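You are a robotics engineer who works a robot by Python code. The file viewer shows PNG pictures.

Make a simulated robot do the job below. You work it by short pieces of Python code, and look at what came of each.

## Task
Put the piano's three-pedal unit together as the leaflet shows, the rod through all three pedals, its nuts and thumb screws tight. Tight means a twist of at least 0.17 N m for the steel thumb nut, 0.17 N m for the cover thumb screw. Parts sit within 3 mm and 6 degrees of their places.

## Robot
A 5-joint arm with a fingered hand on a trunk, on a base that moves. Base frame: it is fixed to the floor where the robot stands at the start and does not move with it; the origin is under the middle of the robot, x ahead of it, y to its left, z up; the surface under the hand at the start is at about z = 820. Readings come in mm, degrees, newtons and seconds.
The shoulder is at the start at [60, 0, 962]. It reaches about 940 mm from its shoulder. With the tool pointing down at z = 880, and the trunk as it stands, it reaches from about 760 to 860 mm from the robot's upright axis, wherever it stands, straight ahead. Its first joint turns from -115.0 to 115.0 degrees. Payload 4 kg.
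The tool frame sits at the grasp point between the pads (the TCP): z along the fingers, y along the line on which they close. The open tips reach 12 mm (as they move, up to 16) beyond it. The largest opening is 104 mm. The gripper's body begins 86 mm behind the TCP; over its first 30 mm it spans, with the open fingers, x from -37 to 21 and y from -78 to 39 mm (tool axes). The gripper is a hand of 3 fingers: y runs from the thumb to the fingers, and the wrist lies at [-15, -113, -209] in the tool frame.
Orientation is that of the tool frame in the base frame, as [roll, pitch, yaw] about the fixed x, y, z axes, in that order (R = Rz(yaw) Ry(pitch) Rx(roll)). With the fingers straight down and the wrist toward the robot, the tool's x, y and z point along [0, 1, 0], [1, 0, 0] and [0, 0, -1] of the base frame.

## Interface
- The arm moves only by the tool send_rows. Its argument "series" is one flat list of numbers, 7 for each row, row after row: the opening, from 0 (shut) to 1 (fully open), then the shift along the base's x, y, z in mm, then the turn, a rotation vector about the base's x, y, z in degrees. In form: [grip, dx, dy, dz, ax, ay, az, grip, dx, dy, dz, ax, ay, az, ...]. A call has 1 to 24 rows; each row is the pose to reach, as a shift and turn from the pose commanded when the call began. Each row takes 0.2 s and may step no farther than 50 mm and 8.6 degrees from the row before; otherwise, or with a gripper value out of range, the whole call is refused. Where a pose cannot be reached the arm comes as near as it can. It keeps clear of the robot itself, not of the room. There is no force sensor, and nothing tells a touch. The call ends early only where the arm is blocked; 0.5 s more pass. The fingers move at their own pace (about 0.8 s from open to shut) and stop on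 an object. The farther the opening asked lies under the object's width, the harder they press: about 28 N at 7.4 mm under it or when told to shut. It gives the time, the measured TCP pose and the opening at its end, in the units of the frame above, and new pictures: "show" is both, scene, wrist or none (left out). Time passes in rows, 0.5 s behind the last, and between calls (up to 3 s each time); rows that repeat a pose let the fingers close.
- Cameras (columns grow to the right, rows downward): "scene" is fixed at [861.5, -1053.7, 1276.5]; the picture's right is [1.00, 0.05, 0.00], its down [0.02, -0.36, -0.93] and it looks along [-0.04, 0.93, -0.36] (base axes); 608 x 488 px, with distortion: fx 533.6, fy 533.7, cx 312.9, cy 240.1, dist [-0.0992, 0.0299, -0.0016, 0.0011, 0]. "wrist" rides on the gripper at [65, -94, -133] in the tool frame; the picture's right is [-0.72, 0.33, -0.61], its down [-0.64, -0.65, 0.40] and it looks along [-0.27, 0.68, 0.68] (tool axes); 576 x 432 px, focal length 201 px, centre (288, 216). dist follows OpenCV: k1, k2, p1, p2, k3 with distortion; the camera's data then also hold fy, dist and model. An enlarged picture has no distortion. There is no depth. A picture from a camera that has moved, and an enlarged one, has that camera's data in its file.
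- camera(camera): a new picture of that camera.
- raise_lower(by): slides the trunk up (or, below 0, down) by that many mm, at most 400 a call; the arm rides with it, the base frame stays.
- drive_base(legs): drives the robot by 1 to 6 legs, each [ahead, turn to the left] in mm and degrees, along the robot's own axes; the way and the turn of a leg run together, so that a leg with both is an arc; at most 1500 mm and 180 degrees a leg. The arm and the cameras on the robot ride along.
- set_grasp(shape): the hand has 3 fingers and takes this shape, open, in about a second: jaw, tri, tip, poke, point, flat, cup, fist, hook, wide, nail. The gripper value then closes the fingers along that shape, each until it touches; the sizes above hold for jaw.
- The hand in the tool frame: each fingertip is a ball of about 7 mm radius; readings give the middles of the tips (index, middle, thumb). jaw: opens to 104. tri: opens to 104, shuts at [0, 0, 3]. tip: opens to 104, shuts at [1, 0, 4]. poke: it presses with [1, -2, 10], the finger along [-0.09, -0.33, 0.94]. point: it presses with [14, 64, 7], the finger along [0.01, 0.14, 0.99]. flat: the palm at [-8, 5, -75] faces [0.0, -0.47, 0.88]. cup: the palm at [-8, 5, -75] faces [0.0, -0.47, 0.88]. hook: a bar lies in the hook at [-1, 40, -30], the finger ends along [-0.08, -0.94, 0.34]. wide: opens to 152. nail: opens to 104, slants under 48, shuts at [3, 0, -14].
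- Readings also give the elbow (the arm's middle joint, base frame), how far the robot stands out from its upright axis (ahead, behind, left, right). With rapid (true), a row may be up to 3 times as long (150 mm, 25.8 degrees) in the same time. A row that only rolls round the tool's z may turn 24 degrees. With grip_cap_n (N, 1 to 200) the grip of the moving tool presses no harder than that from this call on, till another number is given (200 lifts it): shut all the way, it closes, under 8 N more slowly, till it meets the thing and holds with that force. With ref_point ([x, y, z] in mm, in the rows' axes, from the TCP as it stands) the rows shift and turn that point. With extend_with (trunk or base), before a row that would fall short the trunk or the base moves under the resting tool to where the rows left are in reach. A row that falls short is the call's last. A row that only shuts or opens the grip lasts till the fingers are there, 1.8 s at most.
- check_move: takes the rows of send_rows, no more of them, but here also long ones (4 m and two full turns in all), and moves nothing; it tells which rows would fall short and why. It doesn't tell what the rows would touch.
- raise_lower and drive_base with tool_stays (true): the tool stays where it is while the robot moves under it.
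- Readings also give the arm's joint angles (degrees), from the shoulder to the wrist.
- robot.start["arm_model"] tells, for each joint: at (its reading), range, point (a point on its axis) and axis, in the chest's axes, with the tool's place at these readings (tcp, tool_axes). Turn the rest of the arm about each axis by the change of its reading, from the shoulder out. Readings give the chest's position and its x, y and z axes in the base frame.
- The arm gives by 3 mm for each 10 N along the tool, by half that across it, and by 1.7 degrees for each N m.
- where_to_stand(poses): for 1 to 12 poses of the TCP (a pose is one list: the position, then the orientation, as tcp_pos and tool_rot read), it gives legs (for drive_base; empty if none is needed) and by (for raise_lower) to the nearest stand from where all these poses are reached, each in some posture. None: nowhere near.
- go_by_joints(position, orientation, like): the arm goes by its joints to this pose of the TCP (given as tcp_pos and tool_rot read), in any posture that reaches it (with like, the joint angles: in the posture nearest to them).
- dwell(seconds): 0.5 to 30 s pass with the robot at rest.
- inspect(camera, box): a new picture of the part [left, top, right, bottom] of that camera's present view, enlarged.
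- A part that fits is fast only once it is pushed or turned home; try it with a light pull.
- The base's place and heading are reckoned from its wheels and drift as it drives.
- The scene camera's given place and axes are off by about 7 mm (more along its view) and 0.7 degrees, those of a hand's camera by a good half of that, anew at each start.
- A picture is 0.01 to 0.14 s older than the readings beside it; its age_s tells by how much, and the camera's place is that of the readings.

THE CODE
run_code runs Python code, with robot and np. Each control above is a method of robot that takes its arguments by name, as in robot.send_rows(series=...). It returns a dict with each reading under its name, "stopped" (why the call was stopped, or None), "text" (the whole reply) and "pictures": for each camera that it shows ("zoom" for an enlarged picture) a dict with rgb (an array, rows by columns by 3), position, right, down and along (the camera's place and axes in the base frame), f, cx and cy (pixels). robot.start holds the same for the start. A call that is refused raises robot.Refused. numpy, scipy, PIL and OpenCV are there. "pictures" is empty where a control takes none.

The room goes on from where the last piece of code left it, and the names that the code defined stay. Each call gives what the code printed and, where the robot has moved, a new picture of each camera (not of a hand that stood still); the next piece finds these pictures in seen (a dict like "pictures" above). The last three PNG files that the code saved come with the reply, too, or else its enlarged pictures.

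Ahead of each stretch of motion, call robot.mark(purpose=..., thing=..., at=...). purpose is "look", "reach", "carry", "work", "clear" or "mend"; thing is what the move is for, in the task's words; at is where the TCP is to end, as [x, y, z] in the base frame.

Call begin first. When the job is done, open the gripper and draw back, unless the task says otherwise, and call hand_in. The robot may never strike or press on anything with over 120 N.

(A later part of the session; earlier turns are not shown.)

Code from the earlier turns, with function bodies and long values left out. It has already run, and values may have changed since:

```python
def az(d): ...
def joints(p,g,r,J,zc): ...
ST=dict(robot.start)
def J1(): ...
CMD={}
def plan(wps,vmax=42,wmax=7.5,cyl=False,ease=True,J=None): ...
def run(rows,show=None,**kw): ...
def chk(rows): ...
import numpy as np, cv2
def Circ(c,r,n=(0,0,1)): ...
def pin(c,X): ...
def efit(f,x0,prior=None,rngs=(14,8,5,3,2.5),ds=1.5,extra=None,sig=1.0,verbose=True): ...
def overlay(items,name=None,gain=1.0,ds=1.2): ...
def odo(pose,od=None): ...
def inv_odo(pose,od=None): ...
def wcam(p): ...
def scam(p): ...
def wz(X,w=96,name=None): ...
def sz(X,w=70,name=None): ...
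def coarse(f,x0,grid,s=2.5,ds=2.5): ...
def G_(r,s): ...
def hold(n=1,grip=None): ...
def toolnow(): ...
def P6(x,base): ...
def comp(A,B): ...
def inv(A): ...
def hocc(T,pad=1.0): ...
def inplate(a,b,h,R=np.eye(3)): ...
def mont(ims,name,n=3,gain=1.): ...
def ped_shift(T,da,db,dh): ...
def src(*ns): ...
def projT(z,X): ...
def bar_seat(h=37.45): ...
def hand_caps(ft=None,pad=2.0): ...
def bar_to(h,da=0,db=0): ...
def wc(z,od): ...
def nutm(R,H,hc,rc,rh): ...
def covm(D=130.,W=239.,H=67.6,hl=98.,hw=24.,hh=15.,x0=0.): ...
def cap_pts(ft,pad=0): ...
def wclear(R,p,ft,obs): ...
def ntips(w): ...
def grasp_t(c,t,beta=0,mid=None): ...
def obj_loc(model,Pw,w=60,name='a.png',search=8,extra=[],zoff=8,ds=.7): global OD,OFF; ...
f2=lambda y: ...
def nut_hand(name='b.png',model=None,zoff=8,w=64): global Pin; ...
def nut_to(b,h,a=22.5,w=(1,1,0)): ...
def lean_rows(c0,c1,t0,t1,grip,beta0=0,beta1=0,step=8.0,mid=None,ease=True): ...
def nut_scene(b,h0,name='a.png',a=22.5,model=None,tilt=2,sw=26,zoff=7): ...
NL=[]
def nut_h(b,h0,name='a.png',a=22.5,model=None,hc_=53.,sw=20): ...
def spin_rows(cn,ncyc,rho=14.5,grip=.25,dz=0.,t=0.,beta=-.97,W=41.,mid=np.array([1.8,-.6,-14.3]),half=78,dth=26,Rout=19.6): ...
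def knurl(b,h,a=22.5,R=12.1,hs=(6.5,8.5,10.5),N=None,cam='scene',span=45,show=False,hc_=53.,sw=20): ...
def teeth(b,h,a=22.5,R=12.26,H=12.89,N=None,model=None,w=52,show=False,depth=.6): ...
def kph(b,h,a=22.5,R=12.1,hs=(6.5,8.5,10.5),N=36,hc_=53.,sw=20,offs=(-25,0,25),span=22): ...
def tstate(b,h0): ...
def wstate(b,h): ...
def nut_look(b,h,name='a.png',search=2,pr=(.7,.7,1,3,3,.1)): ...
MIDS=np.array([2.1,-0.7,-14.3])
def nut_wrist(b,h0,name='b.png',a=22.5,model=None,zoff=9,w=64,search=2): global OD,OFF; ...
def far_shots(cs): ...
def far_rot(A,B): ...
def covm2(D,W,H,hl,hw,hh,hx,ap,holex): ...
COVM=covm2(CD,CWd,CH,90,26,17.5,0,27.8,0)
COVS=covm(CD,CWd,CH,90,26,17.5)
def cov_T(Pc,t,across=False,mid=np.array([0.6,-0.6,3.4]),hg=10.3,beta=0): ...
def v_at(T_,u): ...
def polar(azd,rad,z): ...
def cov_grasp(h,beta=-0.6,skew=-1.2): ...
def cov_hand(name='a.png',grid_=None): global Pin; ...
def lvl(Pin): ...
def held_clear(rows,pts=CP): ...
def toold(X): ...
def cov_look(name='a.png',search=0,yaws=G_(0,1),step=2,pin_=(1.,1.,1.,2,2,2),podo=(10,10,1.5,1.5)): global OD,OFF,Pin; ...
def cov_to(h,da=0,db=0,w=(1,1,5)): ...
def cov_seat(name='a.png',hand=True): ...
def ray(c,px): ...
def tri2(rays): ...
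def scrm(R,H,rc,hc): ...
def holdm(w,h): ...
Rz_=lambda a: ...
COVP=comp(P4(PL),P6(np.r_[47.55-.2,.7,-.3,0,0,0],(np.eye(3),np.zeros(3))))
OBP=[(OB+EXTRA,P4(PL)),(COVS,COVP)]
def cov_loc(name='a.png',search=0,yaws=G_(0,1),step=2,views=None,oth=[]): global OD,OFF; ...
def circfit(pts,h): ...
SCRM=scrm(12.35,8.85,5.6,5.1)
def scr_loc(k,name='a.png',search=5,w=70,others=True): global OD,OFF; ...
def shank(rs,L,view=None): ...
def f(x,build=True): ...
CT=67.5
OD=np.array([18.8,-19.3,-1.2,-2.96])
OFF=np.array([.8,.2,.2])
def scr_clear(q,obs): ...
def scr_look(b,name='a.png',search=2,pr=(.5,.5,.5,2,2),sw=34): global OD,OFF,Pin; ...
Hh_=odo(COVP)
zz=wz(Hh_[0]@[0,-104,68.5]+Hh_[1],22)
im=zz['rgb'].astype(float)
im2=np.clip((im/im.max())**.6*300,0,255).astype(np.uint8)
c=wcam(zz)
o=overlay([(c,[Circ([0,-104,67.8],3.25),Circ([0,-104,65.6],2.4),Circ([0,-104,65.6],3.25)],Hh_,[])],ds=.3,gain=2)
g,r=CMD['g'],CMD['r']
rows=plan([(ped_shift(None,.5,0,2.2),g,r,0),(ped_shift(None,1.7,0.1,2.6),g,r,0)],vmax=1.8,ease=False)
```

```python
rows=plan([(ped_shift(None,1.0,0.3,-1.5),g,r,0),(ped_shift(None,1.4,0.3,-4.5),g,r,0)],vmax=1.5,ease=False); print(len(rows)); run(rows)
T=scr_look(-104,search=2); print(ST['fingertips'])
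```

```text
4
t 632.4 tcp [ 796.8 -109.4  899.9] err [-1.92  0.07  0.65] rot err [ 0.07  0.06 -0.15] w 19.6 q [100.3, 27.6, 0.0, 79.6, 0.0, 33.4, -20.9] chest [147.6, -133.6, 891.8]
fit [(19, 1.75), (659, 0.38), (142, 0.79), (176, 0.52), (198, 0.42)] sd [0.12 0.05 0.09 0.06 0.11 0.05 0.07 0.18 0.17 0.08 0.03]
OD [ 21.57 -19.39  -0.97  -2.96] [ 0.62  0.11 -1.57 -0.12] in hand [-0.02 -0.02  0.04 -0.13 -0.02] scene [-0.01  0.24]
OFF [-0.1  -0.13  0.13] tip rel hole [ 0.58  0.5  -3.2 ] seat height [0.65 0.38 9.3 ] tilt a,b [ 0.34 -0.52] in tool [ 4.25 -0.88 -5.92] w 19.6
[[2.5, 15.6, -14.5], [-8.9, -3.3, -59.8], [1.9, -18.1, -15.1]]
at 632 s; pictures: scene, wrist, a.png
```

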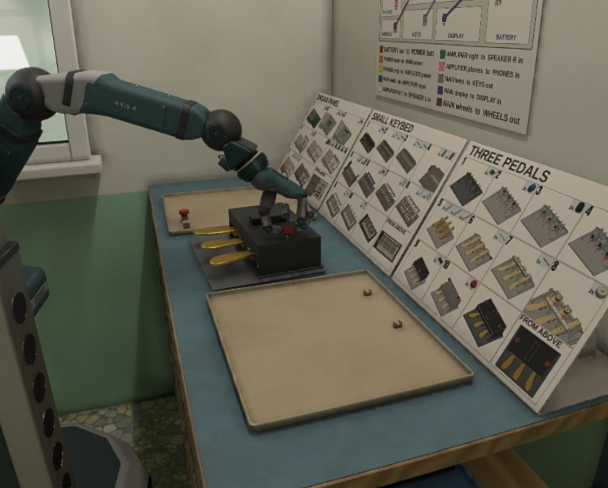

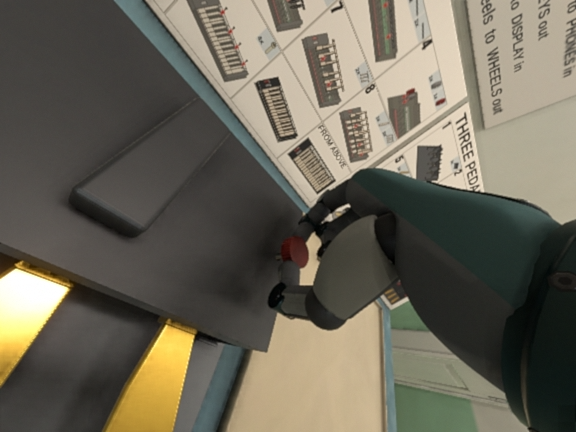

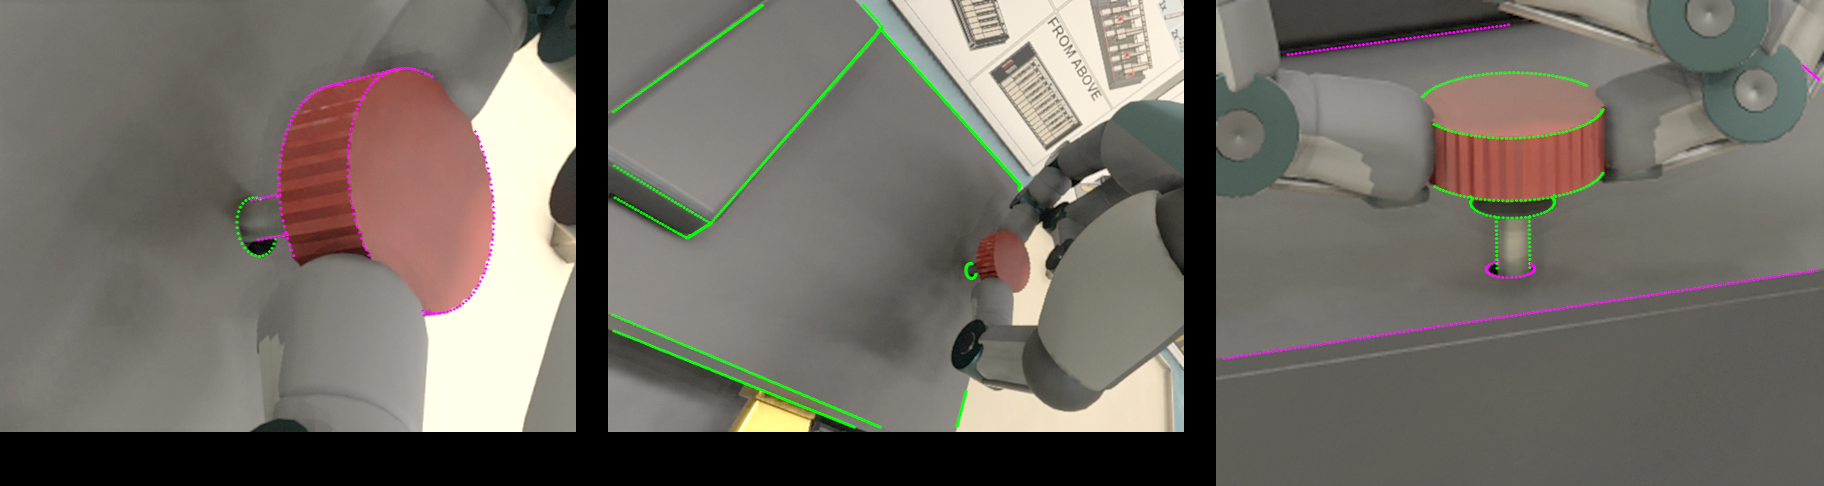

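```python
rows=plan([(ped_shift(None,0,-0.1,-4.6),g,r,0)],vmax=1.5,ease=False); print(len(rows)); run(rows)
T=scr_look(-104,search=2,pr=(.5,.5,1,2,2)); print(ST['fingertips'])
```

```text
4
t 633.4 tcp [ 797.7 -108.7  895.6] err [-1.06  0.87  0.95] rot err [ 0.07  0.06 -0.14] w 19.6 q [100.3, 27.8, 0.0, 80.1, 0.0, 32.8, -20.9] chest [147.6, -133.6, 891.8]
fit [(10, 3.06), (617, 0.41), (134, 0.8), (165, 0.5), (127, 0.66)] sd [0.14 0.05 0.1  0.06 0.12 0.06 0.08 0.22 0.18 0.1  0.04]
OD [ 21.57 -18.33  -1.13  -2.9 ] [-0.    1.06 -0.16  0.06] in hand [-0.02  0.02 -0.03  0.13  0.04] scene [-0.    0.25]
OFF [-0.21 -1.37  0.2 ] tip rel hole [ 0.82  0.52 -7.75] seat height [0.89 0.39 4.75] tilt a,b [ 0.32 -0.62] in tool [ 4.29 -0.88 -5.9 ] w 19.6
[[2.5, 15.6, -14.5], [-8.9, -3.3, -59.8], [1.9, -18.1, -15.1]]
at 633 s; pictures: scene, wrist, a.png
```

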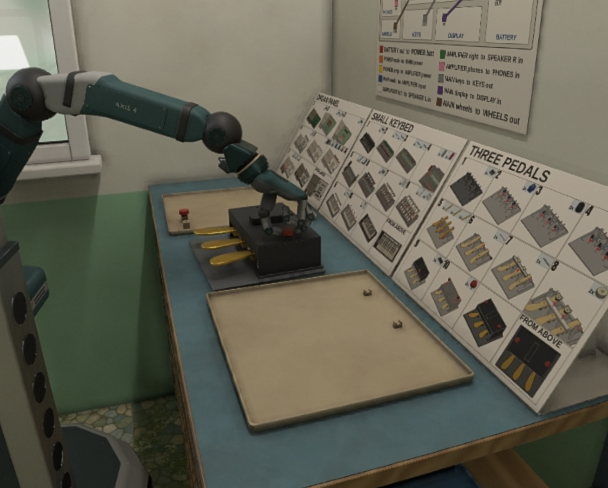

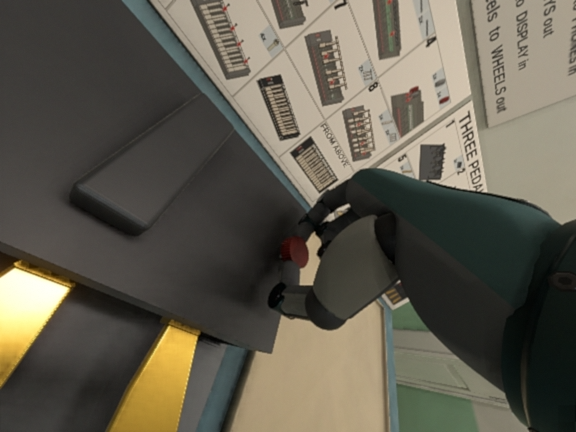

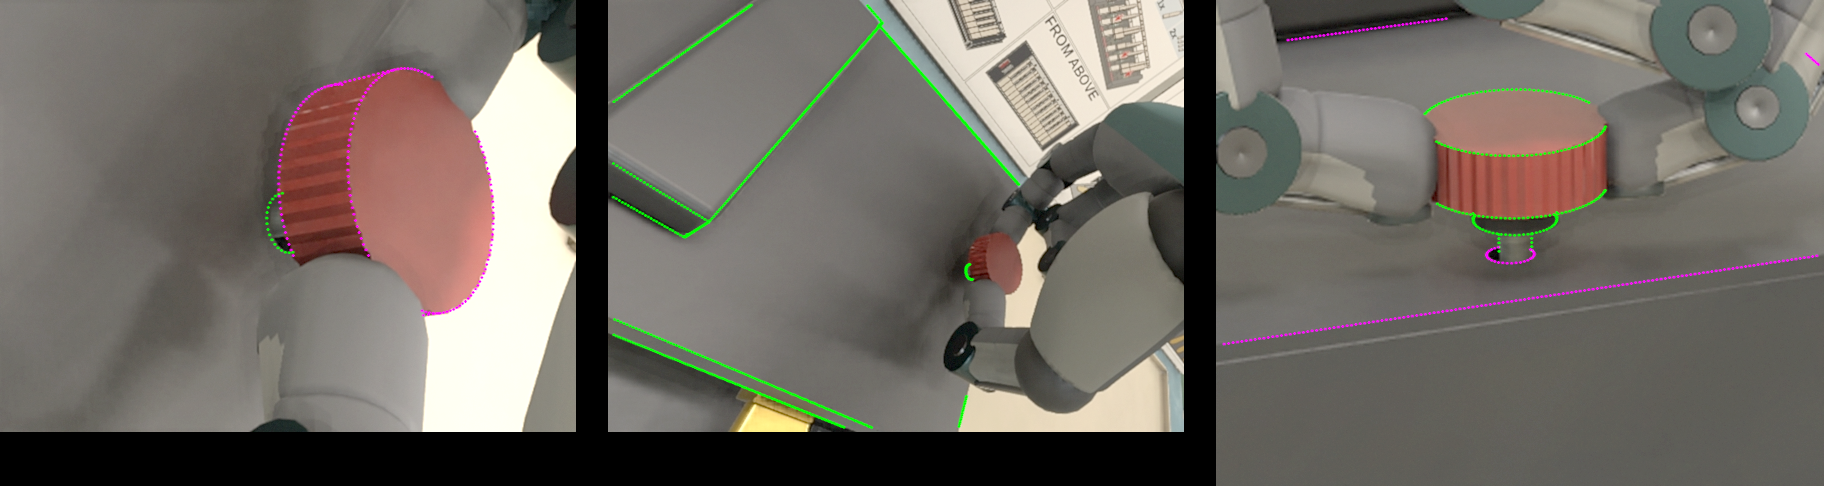

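```python
rows=plan([(ped_shift(None,0,0,-2.8),g,r,0)],vmax=1.5,ease=False); print(len(rows)); run(rows)
T=scr_look(-104,search=2,pr=(.5,.5,1,2,2)); print(ST['fingertips'])
```

```text
2
t 634.1 tcp [ 796.9 -108.3  893.5] err [-1.86  1.27  1.65] rot err [ 0.1  -0.04 -0.22] w 19.8 q [100.3, 27.7, 0.0, 80.4, 0.0, 32.4, -20.9] chest [147.4, -133.6, 891.8]
fit [(7, 1.28), (612, 0.38), (133, 0.8), (164, 0.54), (116, 0.72)] sd [0.15 0.05 0.09 0.07 0.12 0.06 0.07 0.23 0.18 0.1  0.04]
OD [ 20.49 -18.94  -1.19  -2.96] [-1.08 -0.6  -0.06 -0.06] in hand [ 0.01 -0.08  0.23 -0.17 -0.33] scene [-0.01  0.27]
OFF [ 1.06 -0.76 -0.83] tip rel hole [ 0.54  0.5  -9.21] seat height [0.58 0.44 3.29] tilt a,b [ 0.18 -0.25] in tool [ 4.18 -0.94 -6.12] w 19.8
[[2.5, 15.6, -14.5], [-8.9, -3.3, -59.8], [1.9, -18.1, -15.1]]
at 634 s; pictures: scene, wrist, a.png
```

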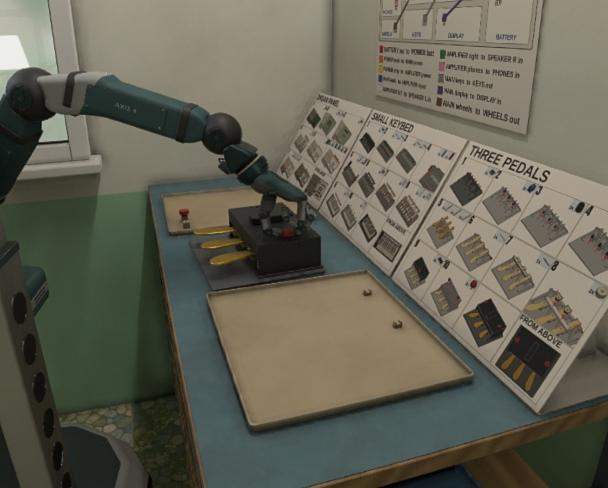

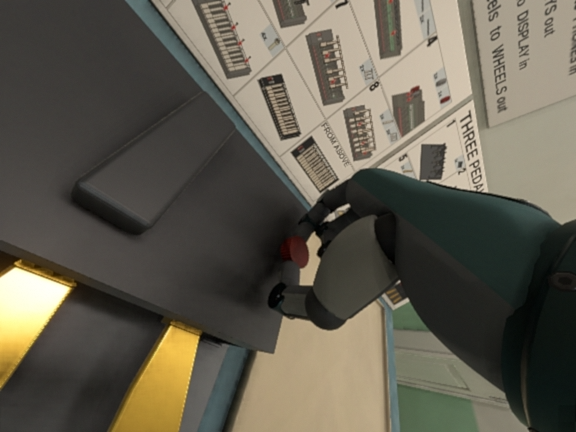

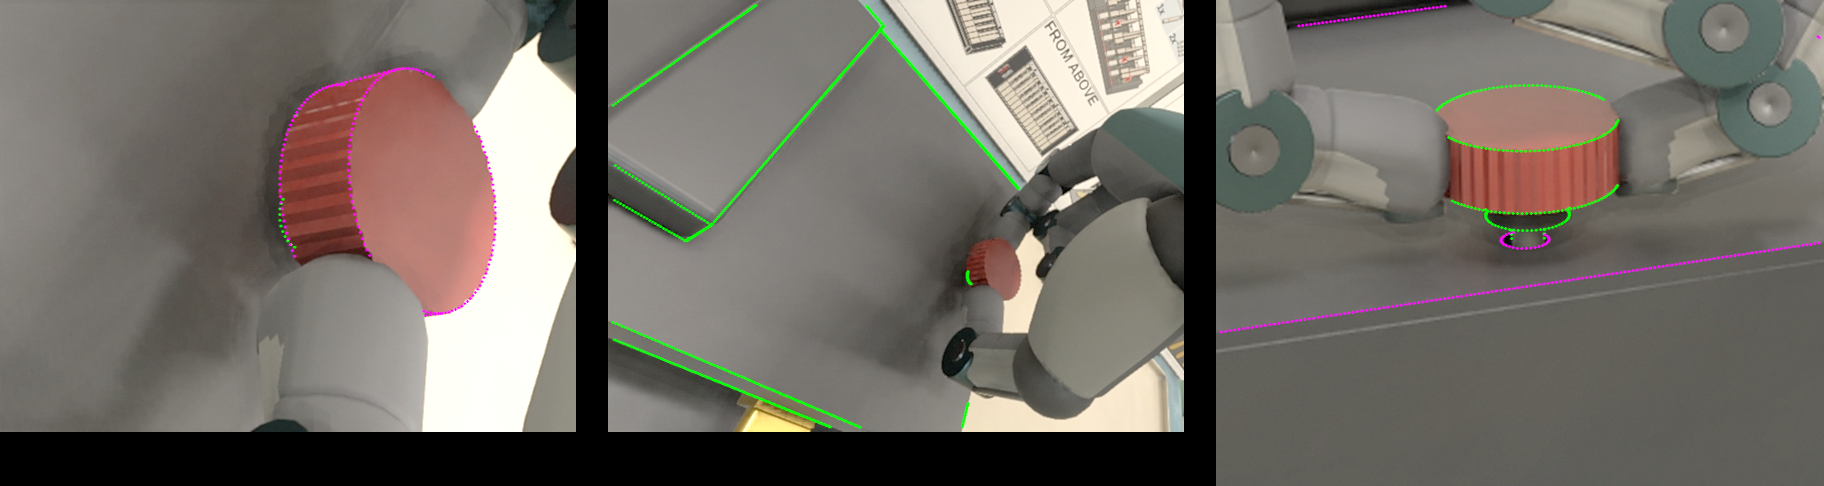

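```python
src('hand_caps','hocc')
cP=CMD['p']+CMD['R']@MIDS; pv=inv(odo(COVP))[0]@(cP-OFF)+inv(odo(COVP))[1]; print('pivot in cover',pv-[0,-104,67.8])
print('t',np.degrees(np.arcsin(CMD['R'][2,0])),'beta',-np.degrees(np.arcsin(CMD['R'][2,1])))
ax=odo(COVP)[0]@np.array([.6,-103.6,67.8])+odo(COVP)[1]
for t in (-45,-35,-25,-15,0,15,25,30,35):
    p,g_,r_,R=grasp_t(ax+[0,0,11],t,-.97,mid=MIDS); print(t,'yaw',round(az(R[:,1])-24.06-OD[3]),'g,r',round(g_),round(r_),wclear(R,p,ntips(19),OBP),wclear(R,p,ntips(31),OBP),np.round(joints(p,g_,r_,J1(),892)))
```

```text
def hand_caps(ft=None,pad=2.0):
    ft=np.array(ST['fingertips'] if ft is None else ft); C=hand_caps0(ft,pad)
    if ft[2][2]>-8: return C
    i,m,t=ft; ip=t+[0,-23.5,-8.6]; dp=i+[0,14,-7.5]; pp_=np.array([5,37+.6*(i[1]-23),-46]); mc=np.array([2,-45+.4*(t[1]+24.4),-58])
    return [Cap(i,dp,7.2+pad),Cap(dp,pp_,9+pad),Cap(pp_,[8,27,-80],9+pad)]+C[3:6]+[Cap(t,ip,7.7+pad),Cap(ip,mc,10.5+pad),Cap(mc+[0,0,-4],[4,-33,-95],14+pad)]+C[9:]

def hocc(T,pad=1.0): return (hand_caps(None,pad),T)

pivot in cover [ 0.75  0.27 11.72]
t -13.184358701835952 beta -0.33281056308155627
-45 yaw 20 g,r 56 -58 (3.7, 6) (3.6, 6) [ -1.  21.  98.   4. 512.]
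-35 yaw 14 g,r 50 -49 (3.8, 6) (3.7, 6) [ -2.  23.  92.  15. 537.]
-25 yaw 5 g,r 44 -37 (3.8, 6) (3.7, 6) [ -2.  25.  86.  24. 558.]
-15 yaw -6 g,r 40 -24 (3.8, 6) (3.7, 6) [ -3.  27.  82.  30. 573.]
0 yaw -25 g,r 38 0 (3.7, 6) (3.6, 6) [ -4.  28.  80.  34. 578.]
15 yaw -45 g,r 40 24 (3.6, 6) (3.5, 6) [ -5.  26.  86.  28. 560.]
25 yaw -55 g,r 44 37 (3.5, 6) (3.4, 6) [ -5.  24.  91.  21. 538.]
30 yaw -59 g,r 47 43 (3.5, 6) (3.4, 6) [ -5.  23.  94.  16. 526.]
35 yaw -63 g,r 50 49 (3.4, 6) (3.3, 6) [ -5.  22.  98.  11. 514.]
at 634 s; pictures: none, as the robot has not moved
```

```python
def scr_h(b,h0,name=None,sw=30,ab=None):
    T=toolnow(); ab=ab or (.6,.4); Ps=comp(COVP,(np.eye(3),np.array([ab[0],b+ab[1],67.8+h0]))); z=sz(Ps[1]+[0,0,2-h0],sw); c=scam(z); hc=(hand_caps(None,.8),inv_odo(T))
    def f(x):
        sh=lambda P:(P[0],P[1]+c['R'][:,1]*x[2]); Hs=sh(comp(Ps,P6(np.r_[x[0],0,x[1],0,x[3],0],(np.eye(3),np.zeros(3)))))
        return [(c,SCRM,Hs,[hc]),(c,COVM,sh(COVP),[hc,(SCRM,Hs)])]
    x=coarse(lambda x:f(x)[:1],np.array([0,0,.25,0]),{0:G_(1.5,.5),1:G_(2.5,.5)},s=2,ds=.7); x=efit(f,x,prior=np.array([1,3,.02,1]),rngs=(8,5,3),ds=.3,verbose=False); print('screw a,h,tilt',np.round([ab[0]+x[0],h0+x[1],x[3]],2),'scene dy',round(x[2],2))
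    NL.append(z['rgb'])
    if name: overlay(f(x),name,ds=.5)
    return h0+x[1]
h=scr_h(-104,3.3)
robot.mark(purpose='work',thing='cover thumb screw',at=[float(v) for v in CMD['p']])
cn=cP+odo(COVP)[0]@np.array([.6-.75,.4-.27,0])+[0,0,0.3]
b0=-0.33
rows=lean_rows(cP,cP,-13.2,24,0,b0,b0,step=7.5); run(rows); h=scr_h(-104,h); print(ST['fingertips'],ST['width'])
rows=hold(2,.25)+lean_rows(cP,cn,24,-12,.25,b0,-.97,step=8.3); run(rows); h=scr_h(-104,h,'b.png'); print(ST['fingertips'],ST['width'])
mont(NL[-3:],'a.png',gain=1.2)
```

```text
screw a,h,tilt [0.56 3.26 0.16] scene dy 0.25
t 636.3 tcp [ 798.  -101.6  893.1] err [-1.56  0.17  1.72] rot err [ 0.06 -0.08 -0.09] w 18.7 q [102.5, 24.0, 0.0, 89.9, 0.0, 22.6, 36.4] chest [146.3, -133.8, 891.4]
screw a,h,tilt [0.49 3.06 0.41] scene dy 0.24
[[2.5, 15.6, -14.5], [-8.9, -3.3, -59.8], [2.8, -18.1, -15.2]] 18.7
t 639.1 tcp [ 797.2 -108.5  891.5] err [-1.31  0.75 -0.56] rot err [-0.18 -0.14  0.3 ] w 25.5 q [100.4, 27.7, 0.0, 80.8, 0.0, 31.9, -19.3] chest [146.7, -134.0, 891.4]
screw a,h,tilt [ 0.71  3.18 -0.06] scene dy 0.26
[[2.3, 19.3, -14.3], [-9.2, -4.0, -48.2], [2.4, -23.0, -14.6]] 25.5
at 639 s; pictures: scene, wrist, b.png, a.png
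```

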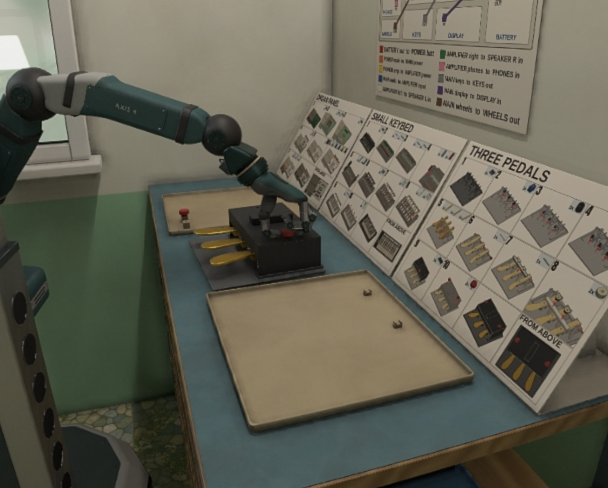

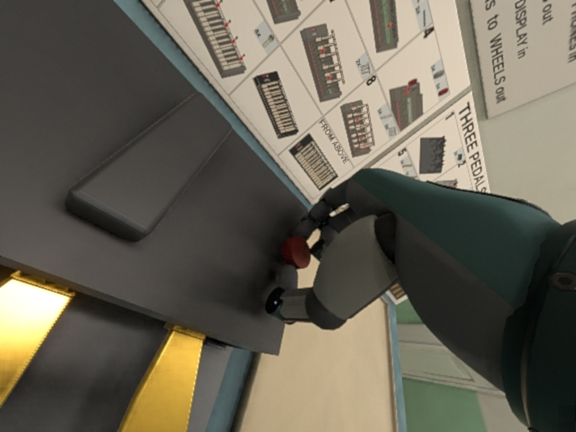

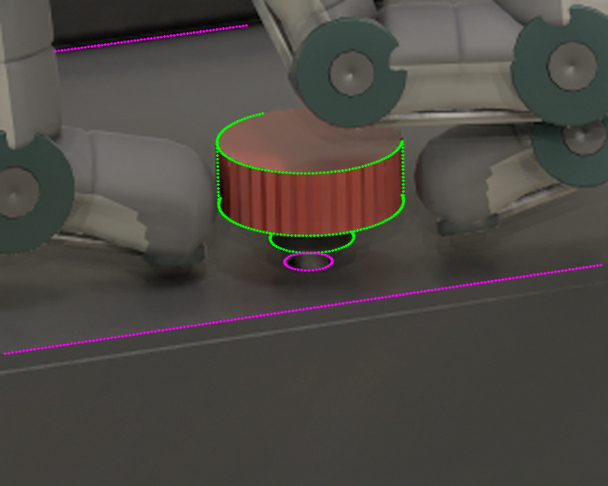

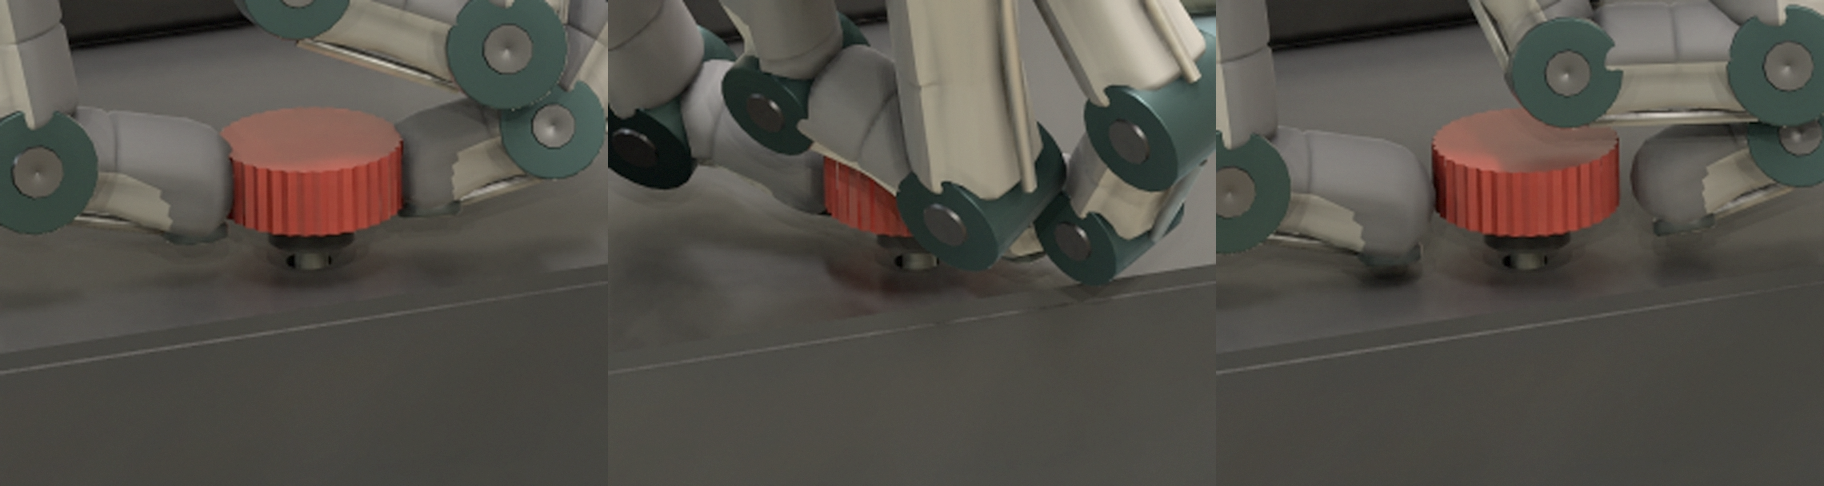

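```python
def scr_wrist(b,h,name='c.png',search=2,ab=(.6,.4)):
    global OD,OFF
    T=toolnow(); Ps=comp(COVP,(np.eye(3),np.array([ab[0],b+ab[1],67.8+h])))
    cw=[wcam(wz(odo(Ps)[1]+[0,0,9],70)),wcam(wz(inplate(45,b+(45 if b<0 else -15),CT)[1],300))]; ho=hocc(T,.8)
    def f(x): return [(cw[1],COVM,odo(COVP,x),[ho,(SCRM,odo(Ps,x))]),(cw[0],SCRM,odo(Ps,x),[ho])]
    x=coarse(f,OD,{0:G_(search,1),1:G_(search,1),2:G_(2,1)},s=3,ds=1.5); x=efit(f,x,prior=np.r_[5,5,2,.5],rngs=(10,6,4,3),ds=.8,verbose=False)
    OD=x; OFF=CMD['p']-T[1]; I_=comp(inv(odo(comp(COVP,(np.eye(3),np.array([ab[0],b+ab[1],67.8]))))),T)
    ft=np.array(ST['fingertips']); print('OD',OD,'OFF',OFF,'pivot rel axis',I_[0]@MIDS+I_[1],'tips',I_[0]@ft[0]+I_[1],I_[0]@ft[2]+I_[1])
    ims=overlay(f(x),ds=.8); zs=sz(Ps[1]+[0,0,5],36); cs=scam(zs); ims+=overlay([(cs,SCRM,Ps,[])],ds=.5); Th=inv_odo(T)
    for j,rr in ((0,7.2),(2,8.4)):
        X=Th[0]@ft[j]+Th[1]; px=pin(cs,X[None])[0]; cv2.circle(ims[-1],(int(px[0]),int(px[1])),int(rr*cs['f']/np.linalg.norm(X-cs['o'])),(255,255,0),1)
    mont(ims,name,gain=1.1); return I_[0]@MIDS+I_[1]
pv=scr_wrist(-104,3.18)
```

```text
OD [ 20.74 -18.63  -1.05  -2.71] OFF [ 0.28 -0.98  1.24] pivot rel axis [ 0.66 -0.44  9.8 ] tips [20.43 -3.49 10.12] [-21.29   3.52   9.63]
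at 639 s; pictures: c.png
```

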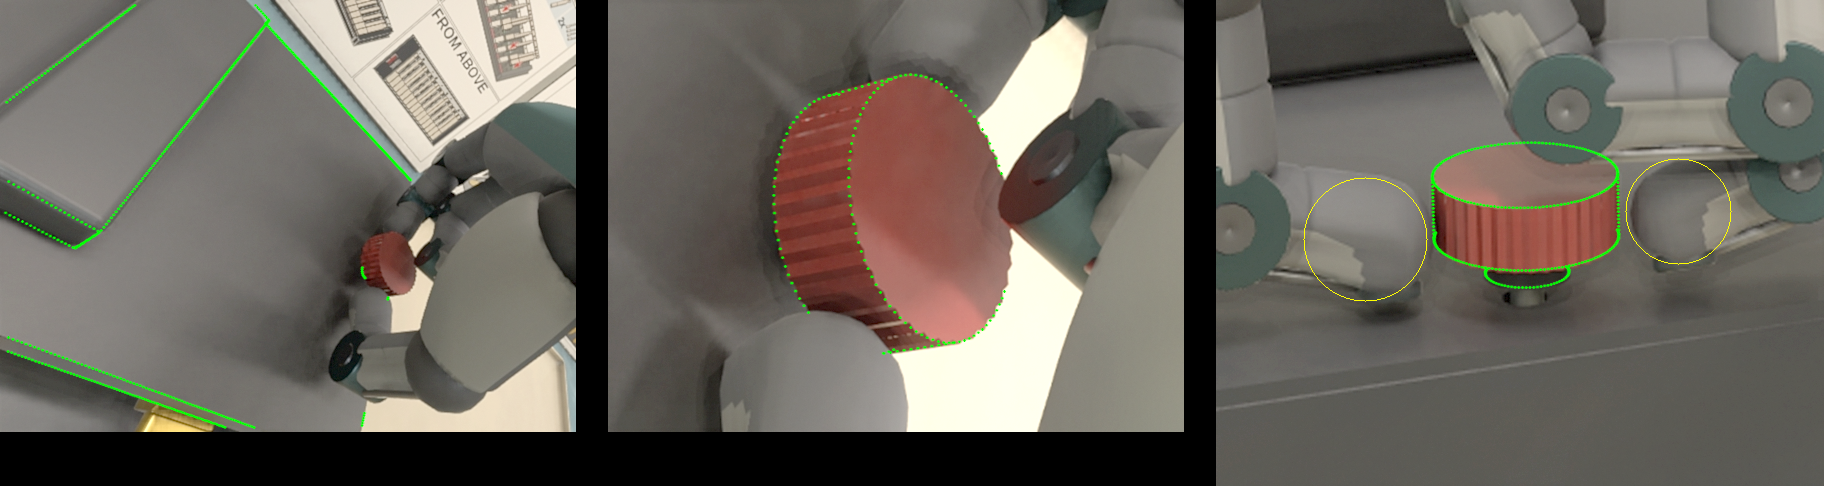

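```python
cn=cn+[0,0,2.3]+odo(COVP)[0]@np.array([-.2,.2,0])
rows=spin_rows(cn,2,t=-12,mid=MIDS,dz=-0.6,rho=14.3); print(len(rows),min(wclear(q[2],q[1]-OFF,ntips(27),OBP) for q in rows),min(wclear(q[2],q[1]-OFF,ntips(27),[(COVS[1:],COVP)]) for q in rows),chk(rows[:24]),[q['k'] for q in COVS])
run(rows); cn=cn+[0,0,-.6]; print(ST['fingertips'],ST['width'])
h=scr_h(-104,2.0); pv=scr_wrist(-104,h)
```

```text
42 (4.2, 6) (49.9, 7) ['every row is in reach'] ['box', 'box']
t 648.5 tcp [ 797.2 -109.3  893.5] err [-1.06 -0.16 -0.26] rot err [-0.14  0.16 -0.09] w 27.1 q [100.5, 27.7, 0.0, 80.4, 0.0, 32.6, -19.1] chest [146.6, -133.1, 892.1]
[[1.8, 21.9, -12.5], [-9.2, -4.0, -48.2], [2.8, -21.0, -15.2]] 27.1
screw a,h,tilt [0.59 1.64 0.1 ] scene dy 0.27
OD [ 20.63 -20.16   0.58  -3.02] OFF [ 0.92  1.23 -0.27] pivot rel axis [-0.48 -0.48 11.4 ] tips [21.75 -4.73  9.99] [-20.4    3.59  11.88]
at 648 s; pictures: scene, wrist, c.png
```

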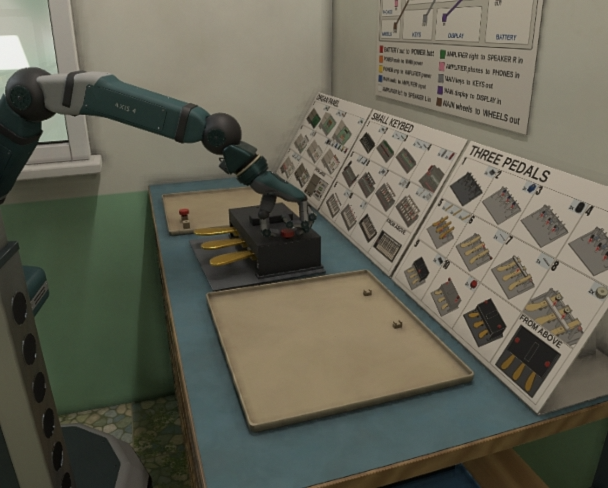

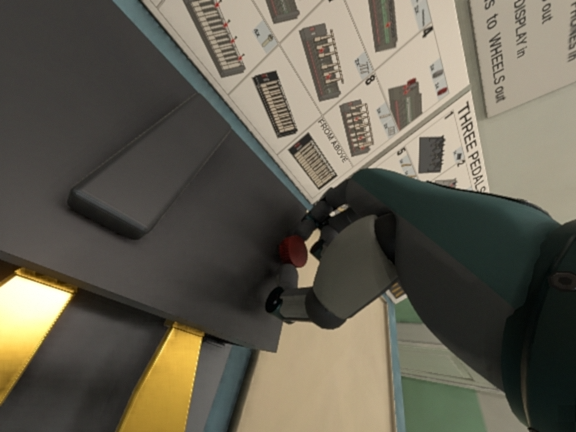

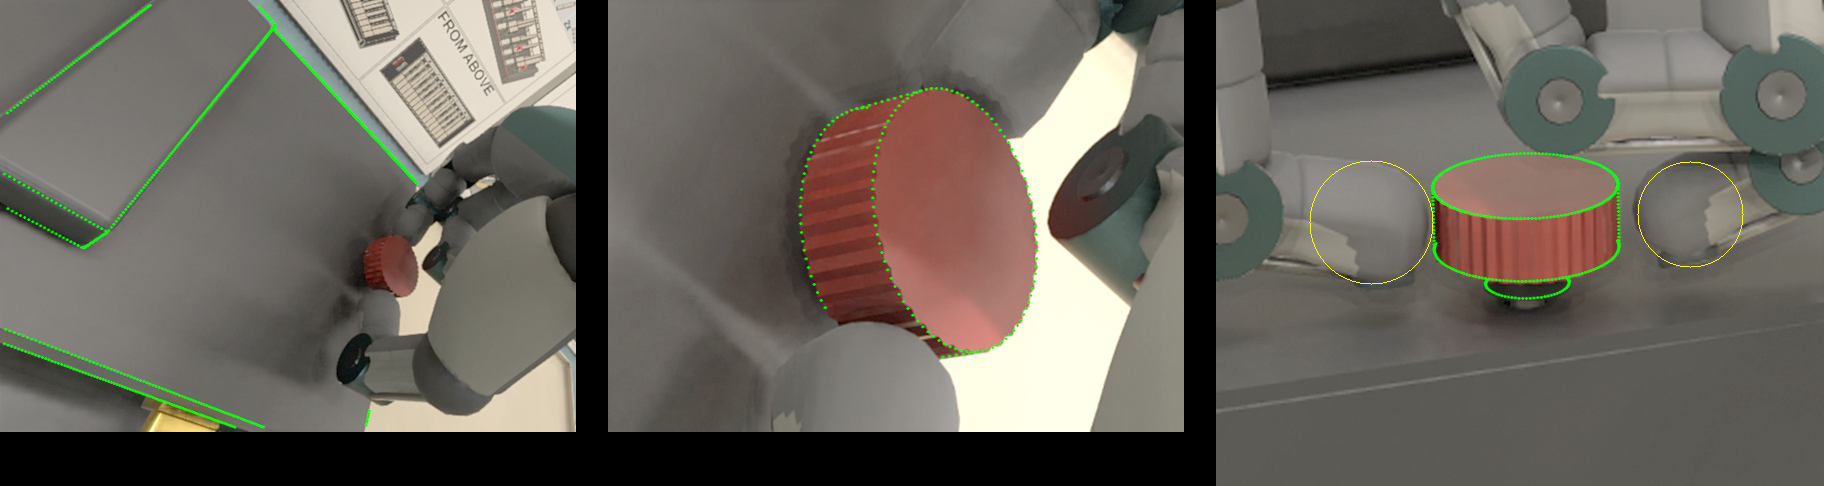

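```python
rows=spin_rows(cn,1,t=-12,mid=MIDS,dz=-0.3,rho=14.3); run(rows); cn=cn+[0,0,-.3]; print(ST['fingertips'],ST['width'])
h=scr_h(-104,.9,'b.png',sw=18); mont(NL[-1:],'a.png',gain=1.8)
```

```text
t 653.3 tcp [ 798.6 -109.4  894.4] err [ 0.35 -0.26  0.94] rot err [-0.02  0.09  0.01] w 26.3 q [100.4, 27.6, 0.0, 80.5, 0.0, 32.4, -19.0] chest [146.6, -133.1, 892.1]
[[1.8, 21.9, -12.5], [-9.2, -4.0, -48.2], [2.8, -21.0, -15.2]] 26.3
screw a,h,tilt [0.6  1.11 0.01] scene dy 0.27
at 653 s; pictures: scene, wrist, b.png, a.png
```

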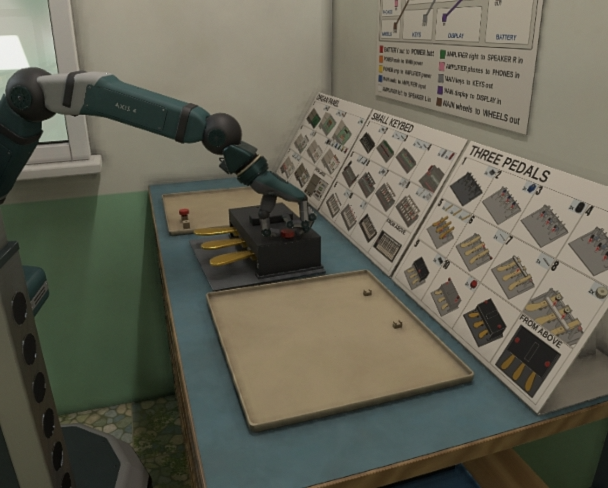

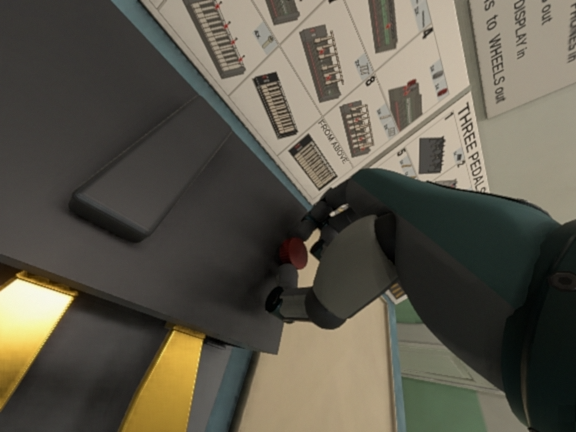

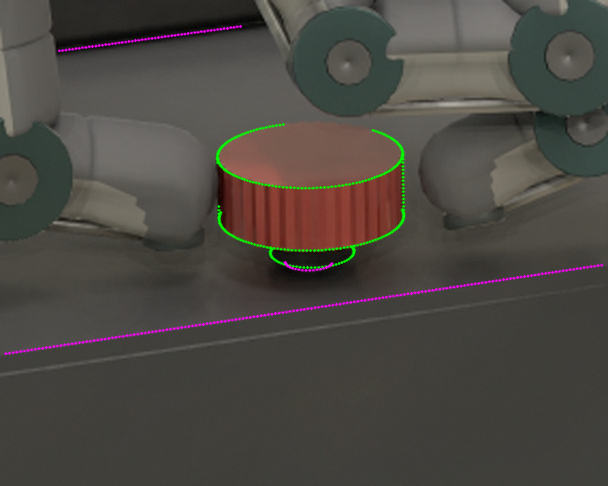

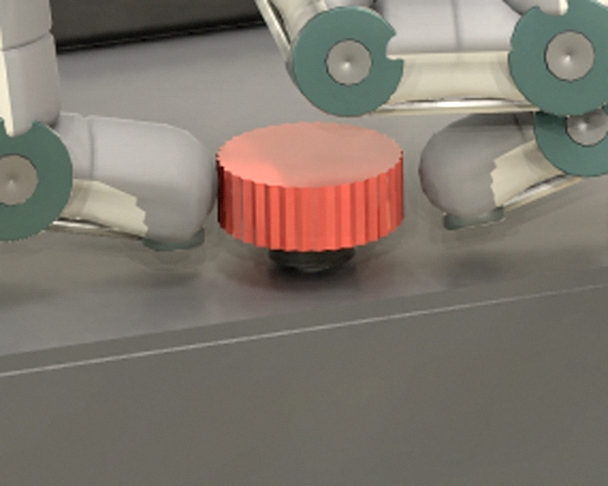

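```python
rows=spin_rows(cn,1,t=-12,mid=MIDS,dz=-0.3,rho=14.3); run(rows); cn=cn+[0,0,-.3]; print(ST['fingertips'],ST['width'])
h=scr_h(-104,.55,None); mont(NL[-1:],'a.png',gain=1.8); pv=scr_wrist(-104,h)
```

```text
t 658.1 tcp [ 798.7 -109.8  893.9] err [ 0.45 -0.66  0.74] rot err [-0.06 -0.22  0.17] w 26.4 q [100.4, 27.5, 0.0, 81.0, 0.0, 31.7, -19.1] chest [146.6, -133.2, 892.1]
[[1.8, 21.9, -12.5], [-9.2, -4.0, -48.2], [2.8, -21.0, -15.2]] 26.4
screw a,h,tilt [ 0.64  0.57 -0.12] scene dy 0.26
OD [ 20.88 -20.47   0.46  -3.12] OFF [0.09 0.44 0.19] pivot rel axis [ 0.25  0.49 10.43] tips [22.5  -3.72  9.21] [-19.67   4.54  10.74]
at 658 s; pictures: scene, wrist, a.png, c.png
```

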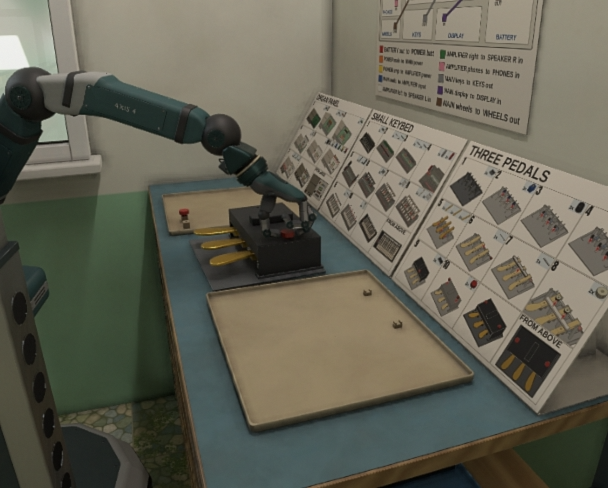

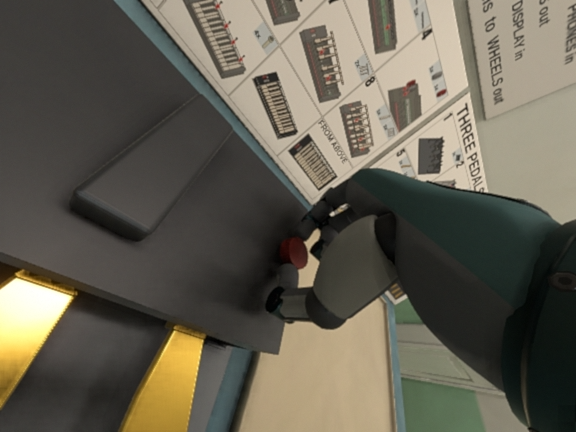

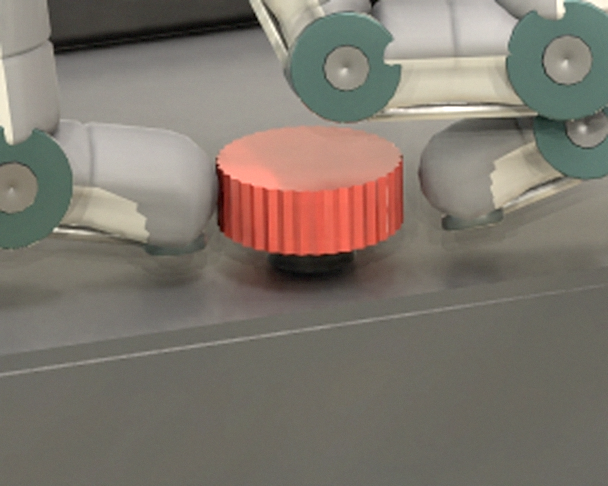

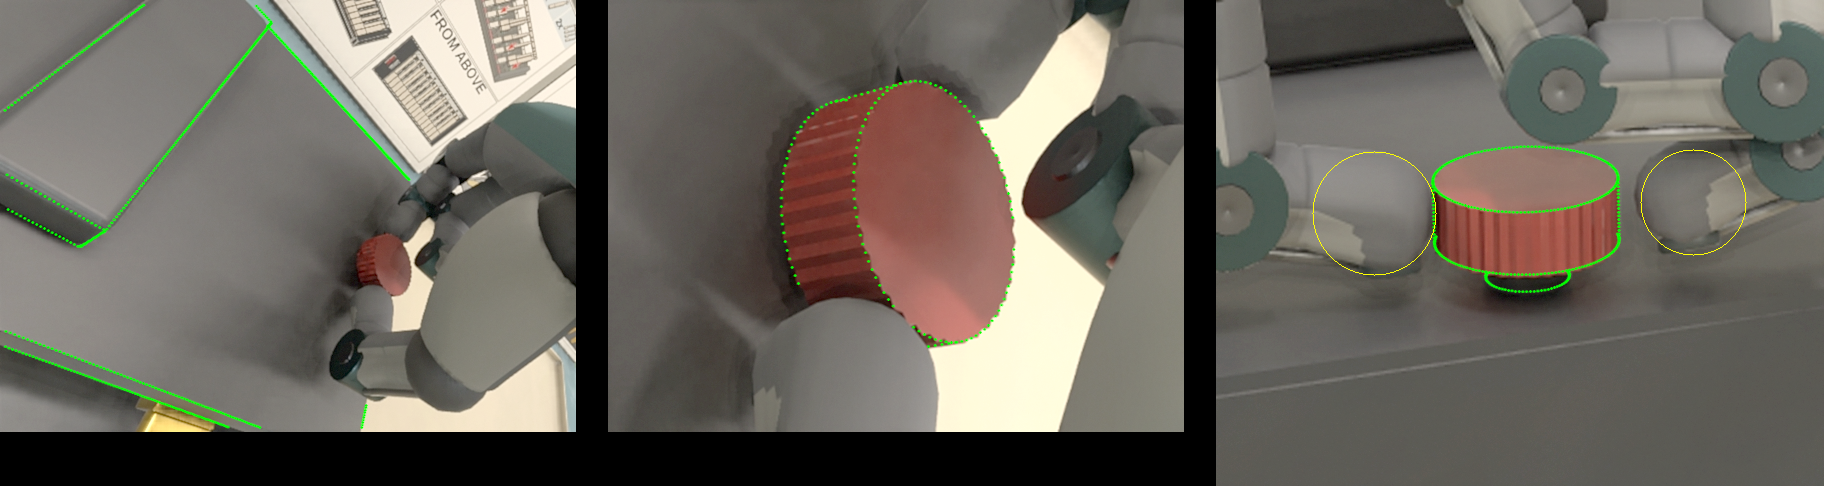

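```python
rows=spin_rows(cn,1,t=-12,mid=MIDS,dz=0,rho=14.4); run(rows); print(ST['fingertips'],ST['width'])
h=scr_h(-104,.1,None); mont(NL[-1:],'a.png',gain=1.8); pv=scr_wrist(-104,h)
def steeth(b,h,N=36,ab=(.6,.4),show=False): return teeth(b+.7+ab[1],67.5+h,a=47.35+ab[0],R=12.35,H=13.95,N=N,model=SCRM,show=show)
def skph(b,h,ab=(.6,.4)): return kph(b+.7+ab[1],67.5+h,a=47.35+ab[0],R=12.2,hs=(7,9,11),hc_=74.)
print(steeth(-104,h,None),steeth(-104,h),skph(-104,h))
```

```text
t 662.9 tcp [ 798.5 -109.2  892.8] err [ 0.25 -0.06 -0.36] rot err [-0.08 -0.12  0.14] w 25.8 q [100.4, 27.6, 0.0, 80.7, 0.0, 32.0, -19.1] chest [146.6, -133.2, 892.1]
[[2.3, 19.9, -13.1], [-9.2, -4.0, -48.2], [2.8, -21.0, -15.2]] 25.8
screw a,h,tilt [ 0.59  0.04 -0.01] scene dy 0.27
OD [ 20.6  -19.69   0.15  -3.14] OFF [-0.04  0.06 -0.1 ] pivot rel axis [ 0.51 -0.05 11.04] tips [20.86 -3.34 10.2 ] [-19.41   4.    11.4 ]
[(30, 0.02), (31, 0.032), (32, 0.022), (33, 0.037), (34, 0.017), (35, 0.041), (36, 0.069), (37, 0.052), (38, 0.026), (39, 0.011), (40, 0.018), (41, 0.02), (42, 0.017)] (9.9, 0.069) [(7.6, 5.5), (7.1, 0.6), (2.3, 3.6)]
at 663 s; pictures: scene, wrist, a.png, c.png
```

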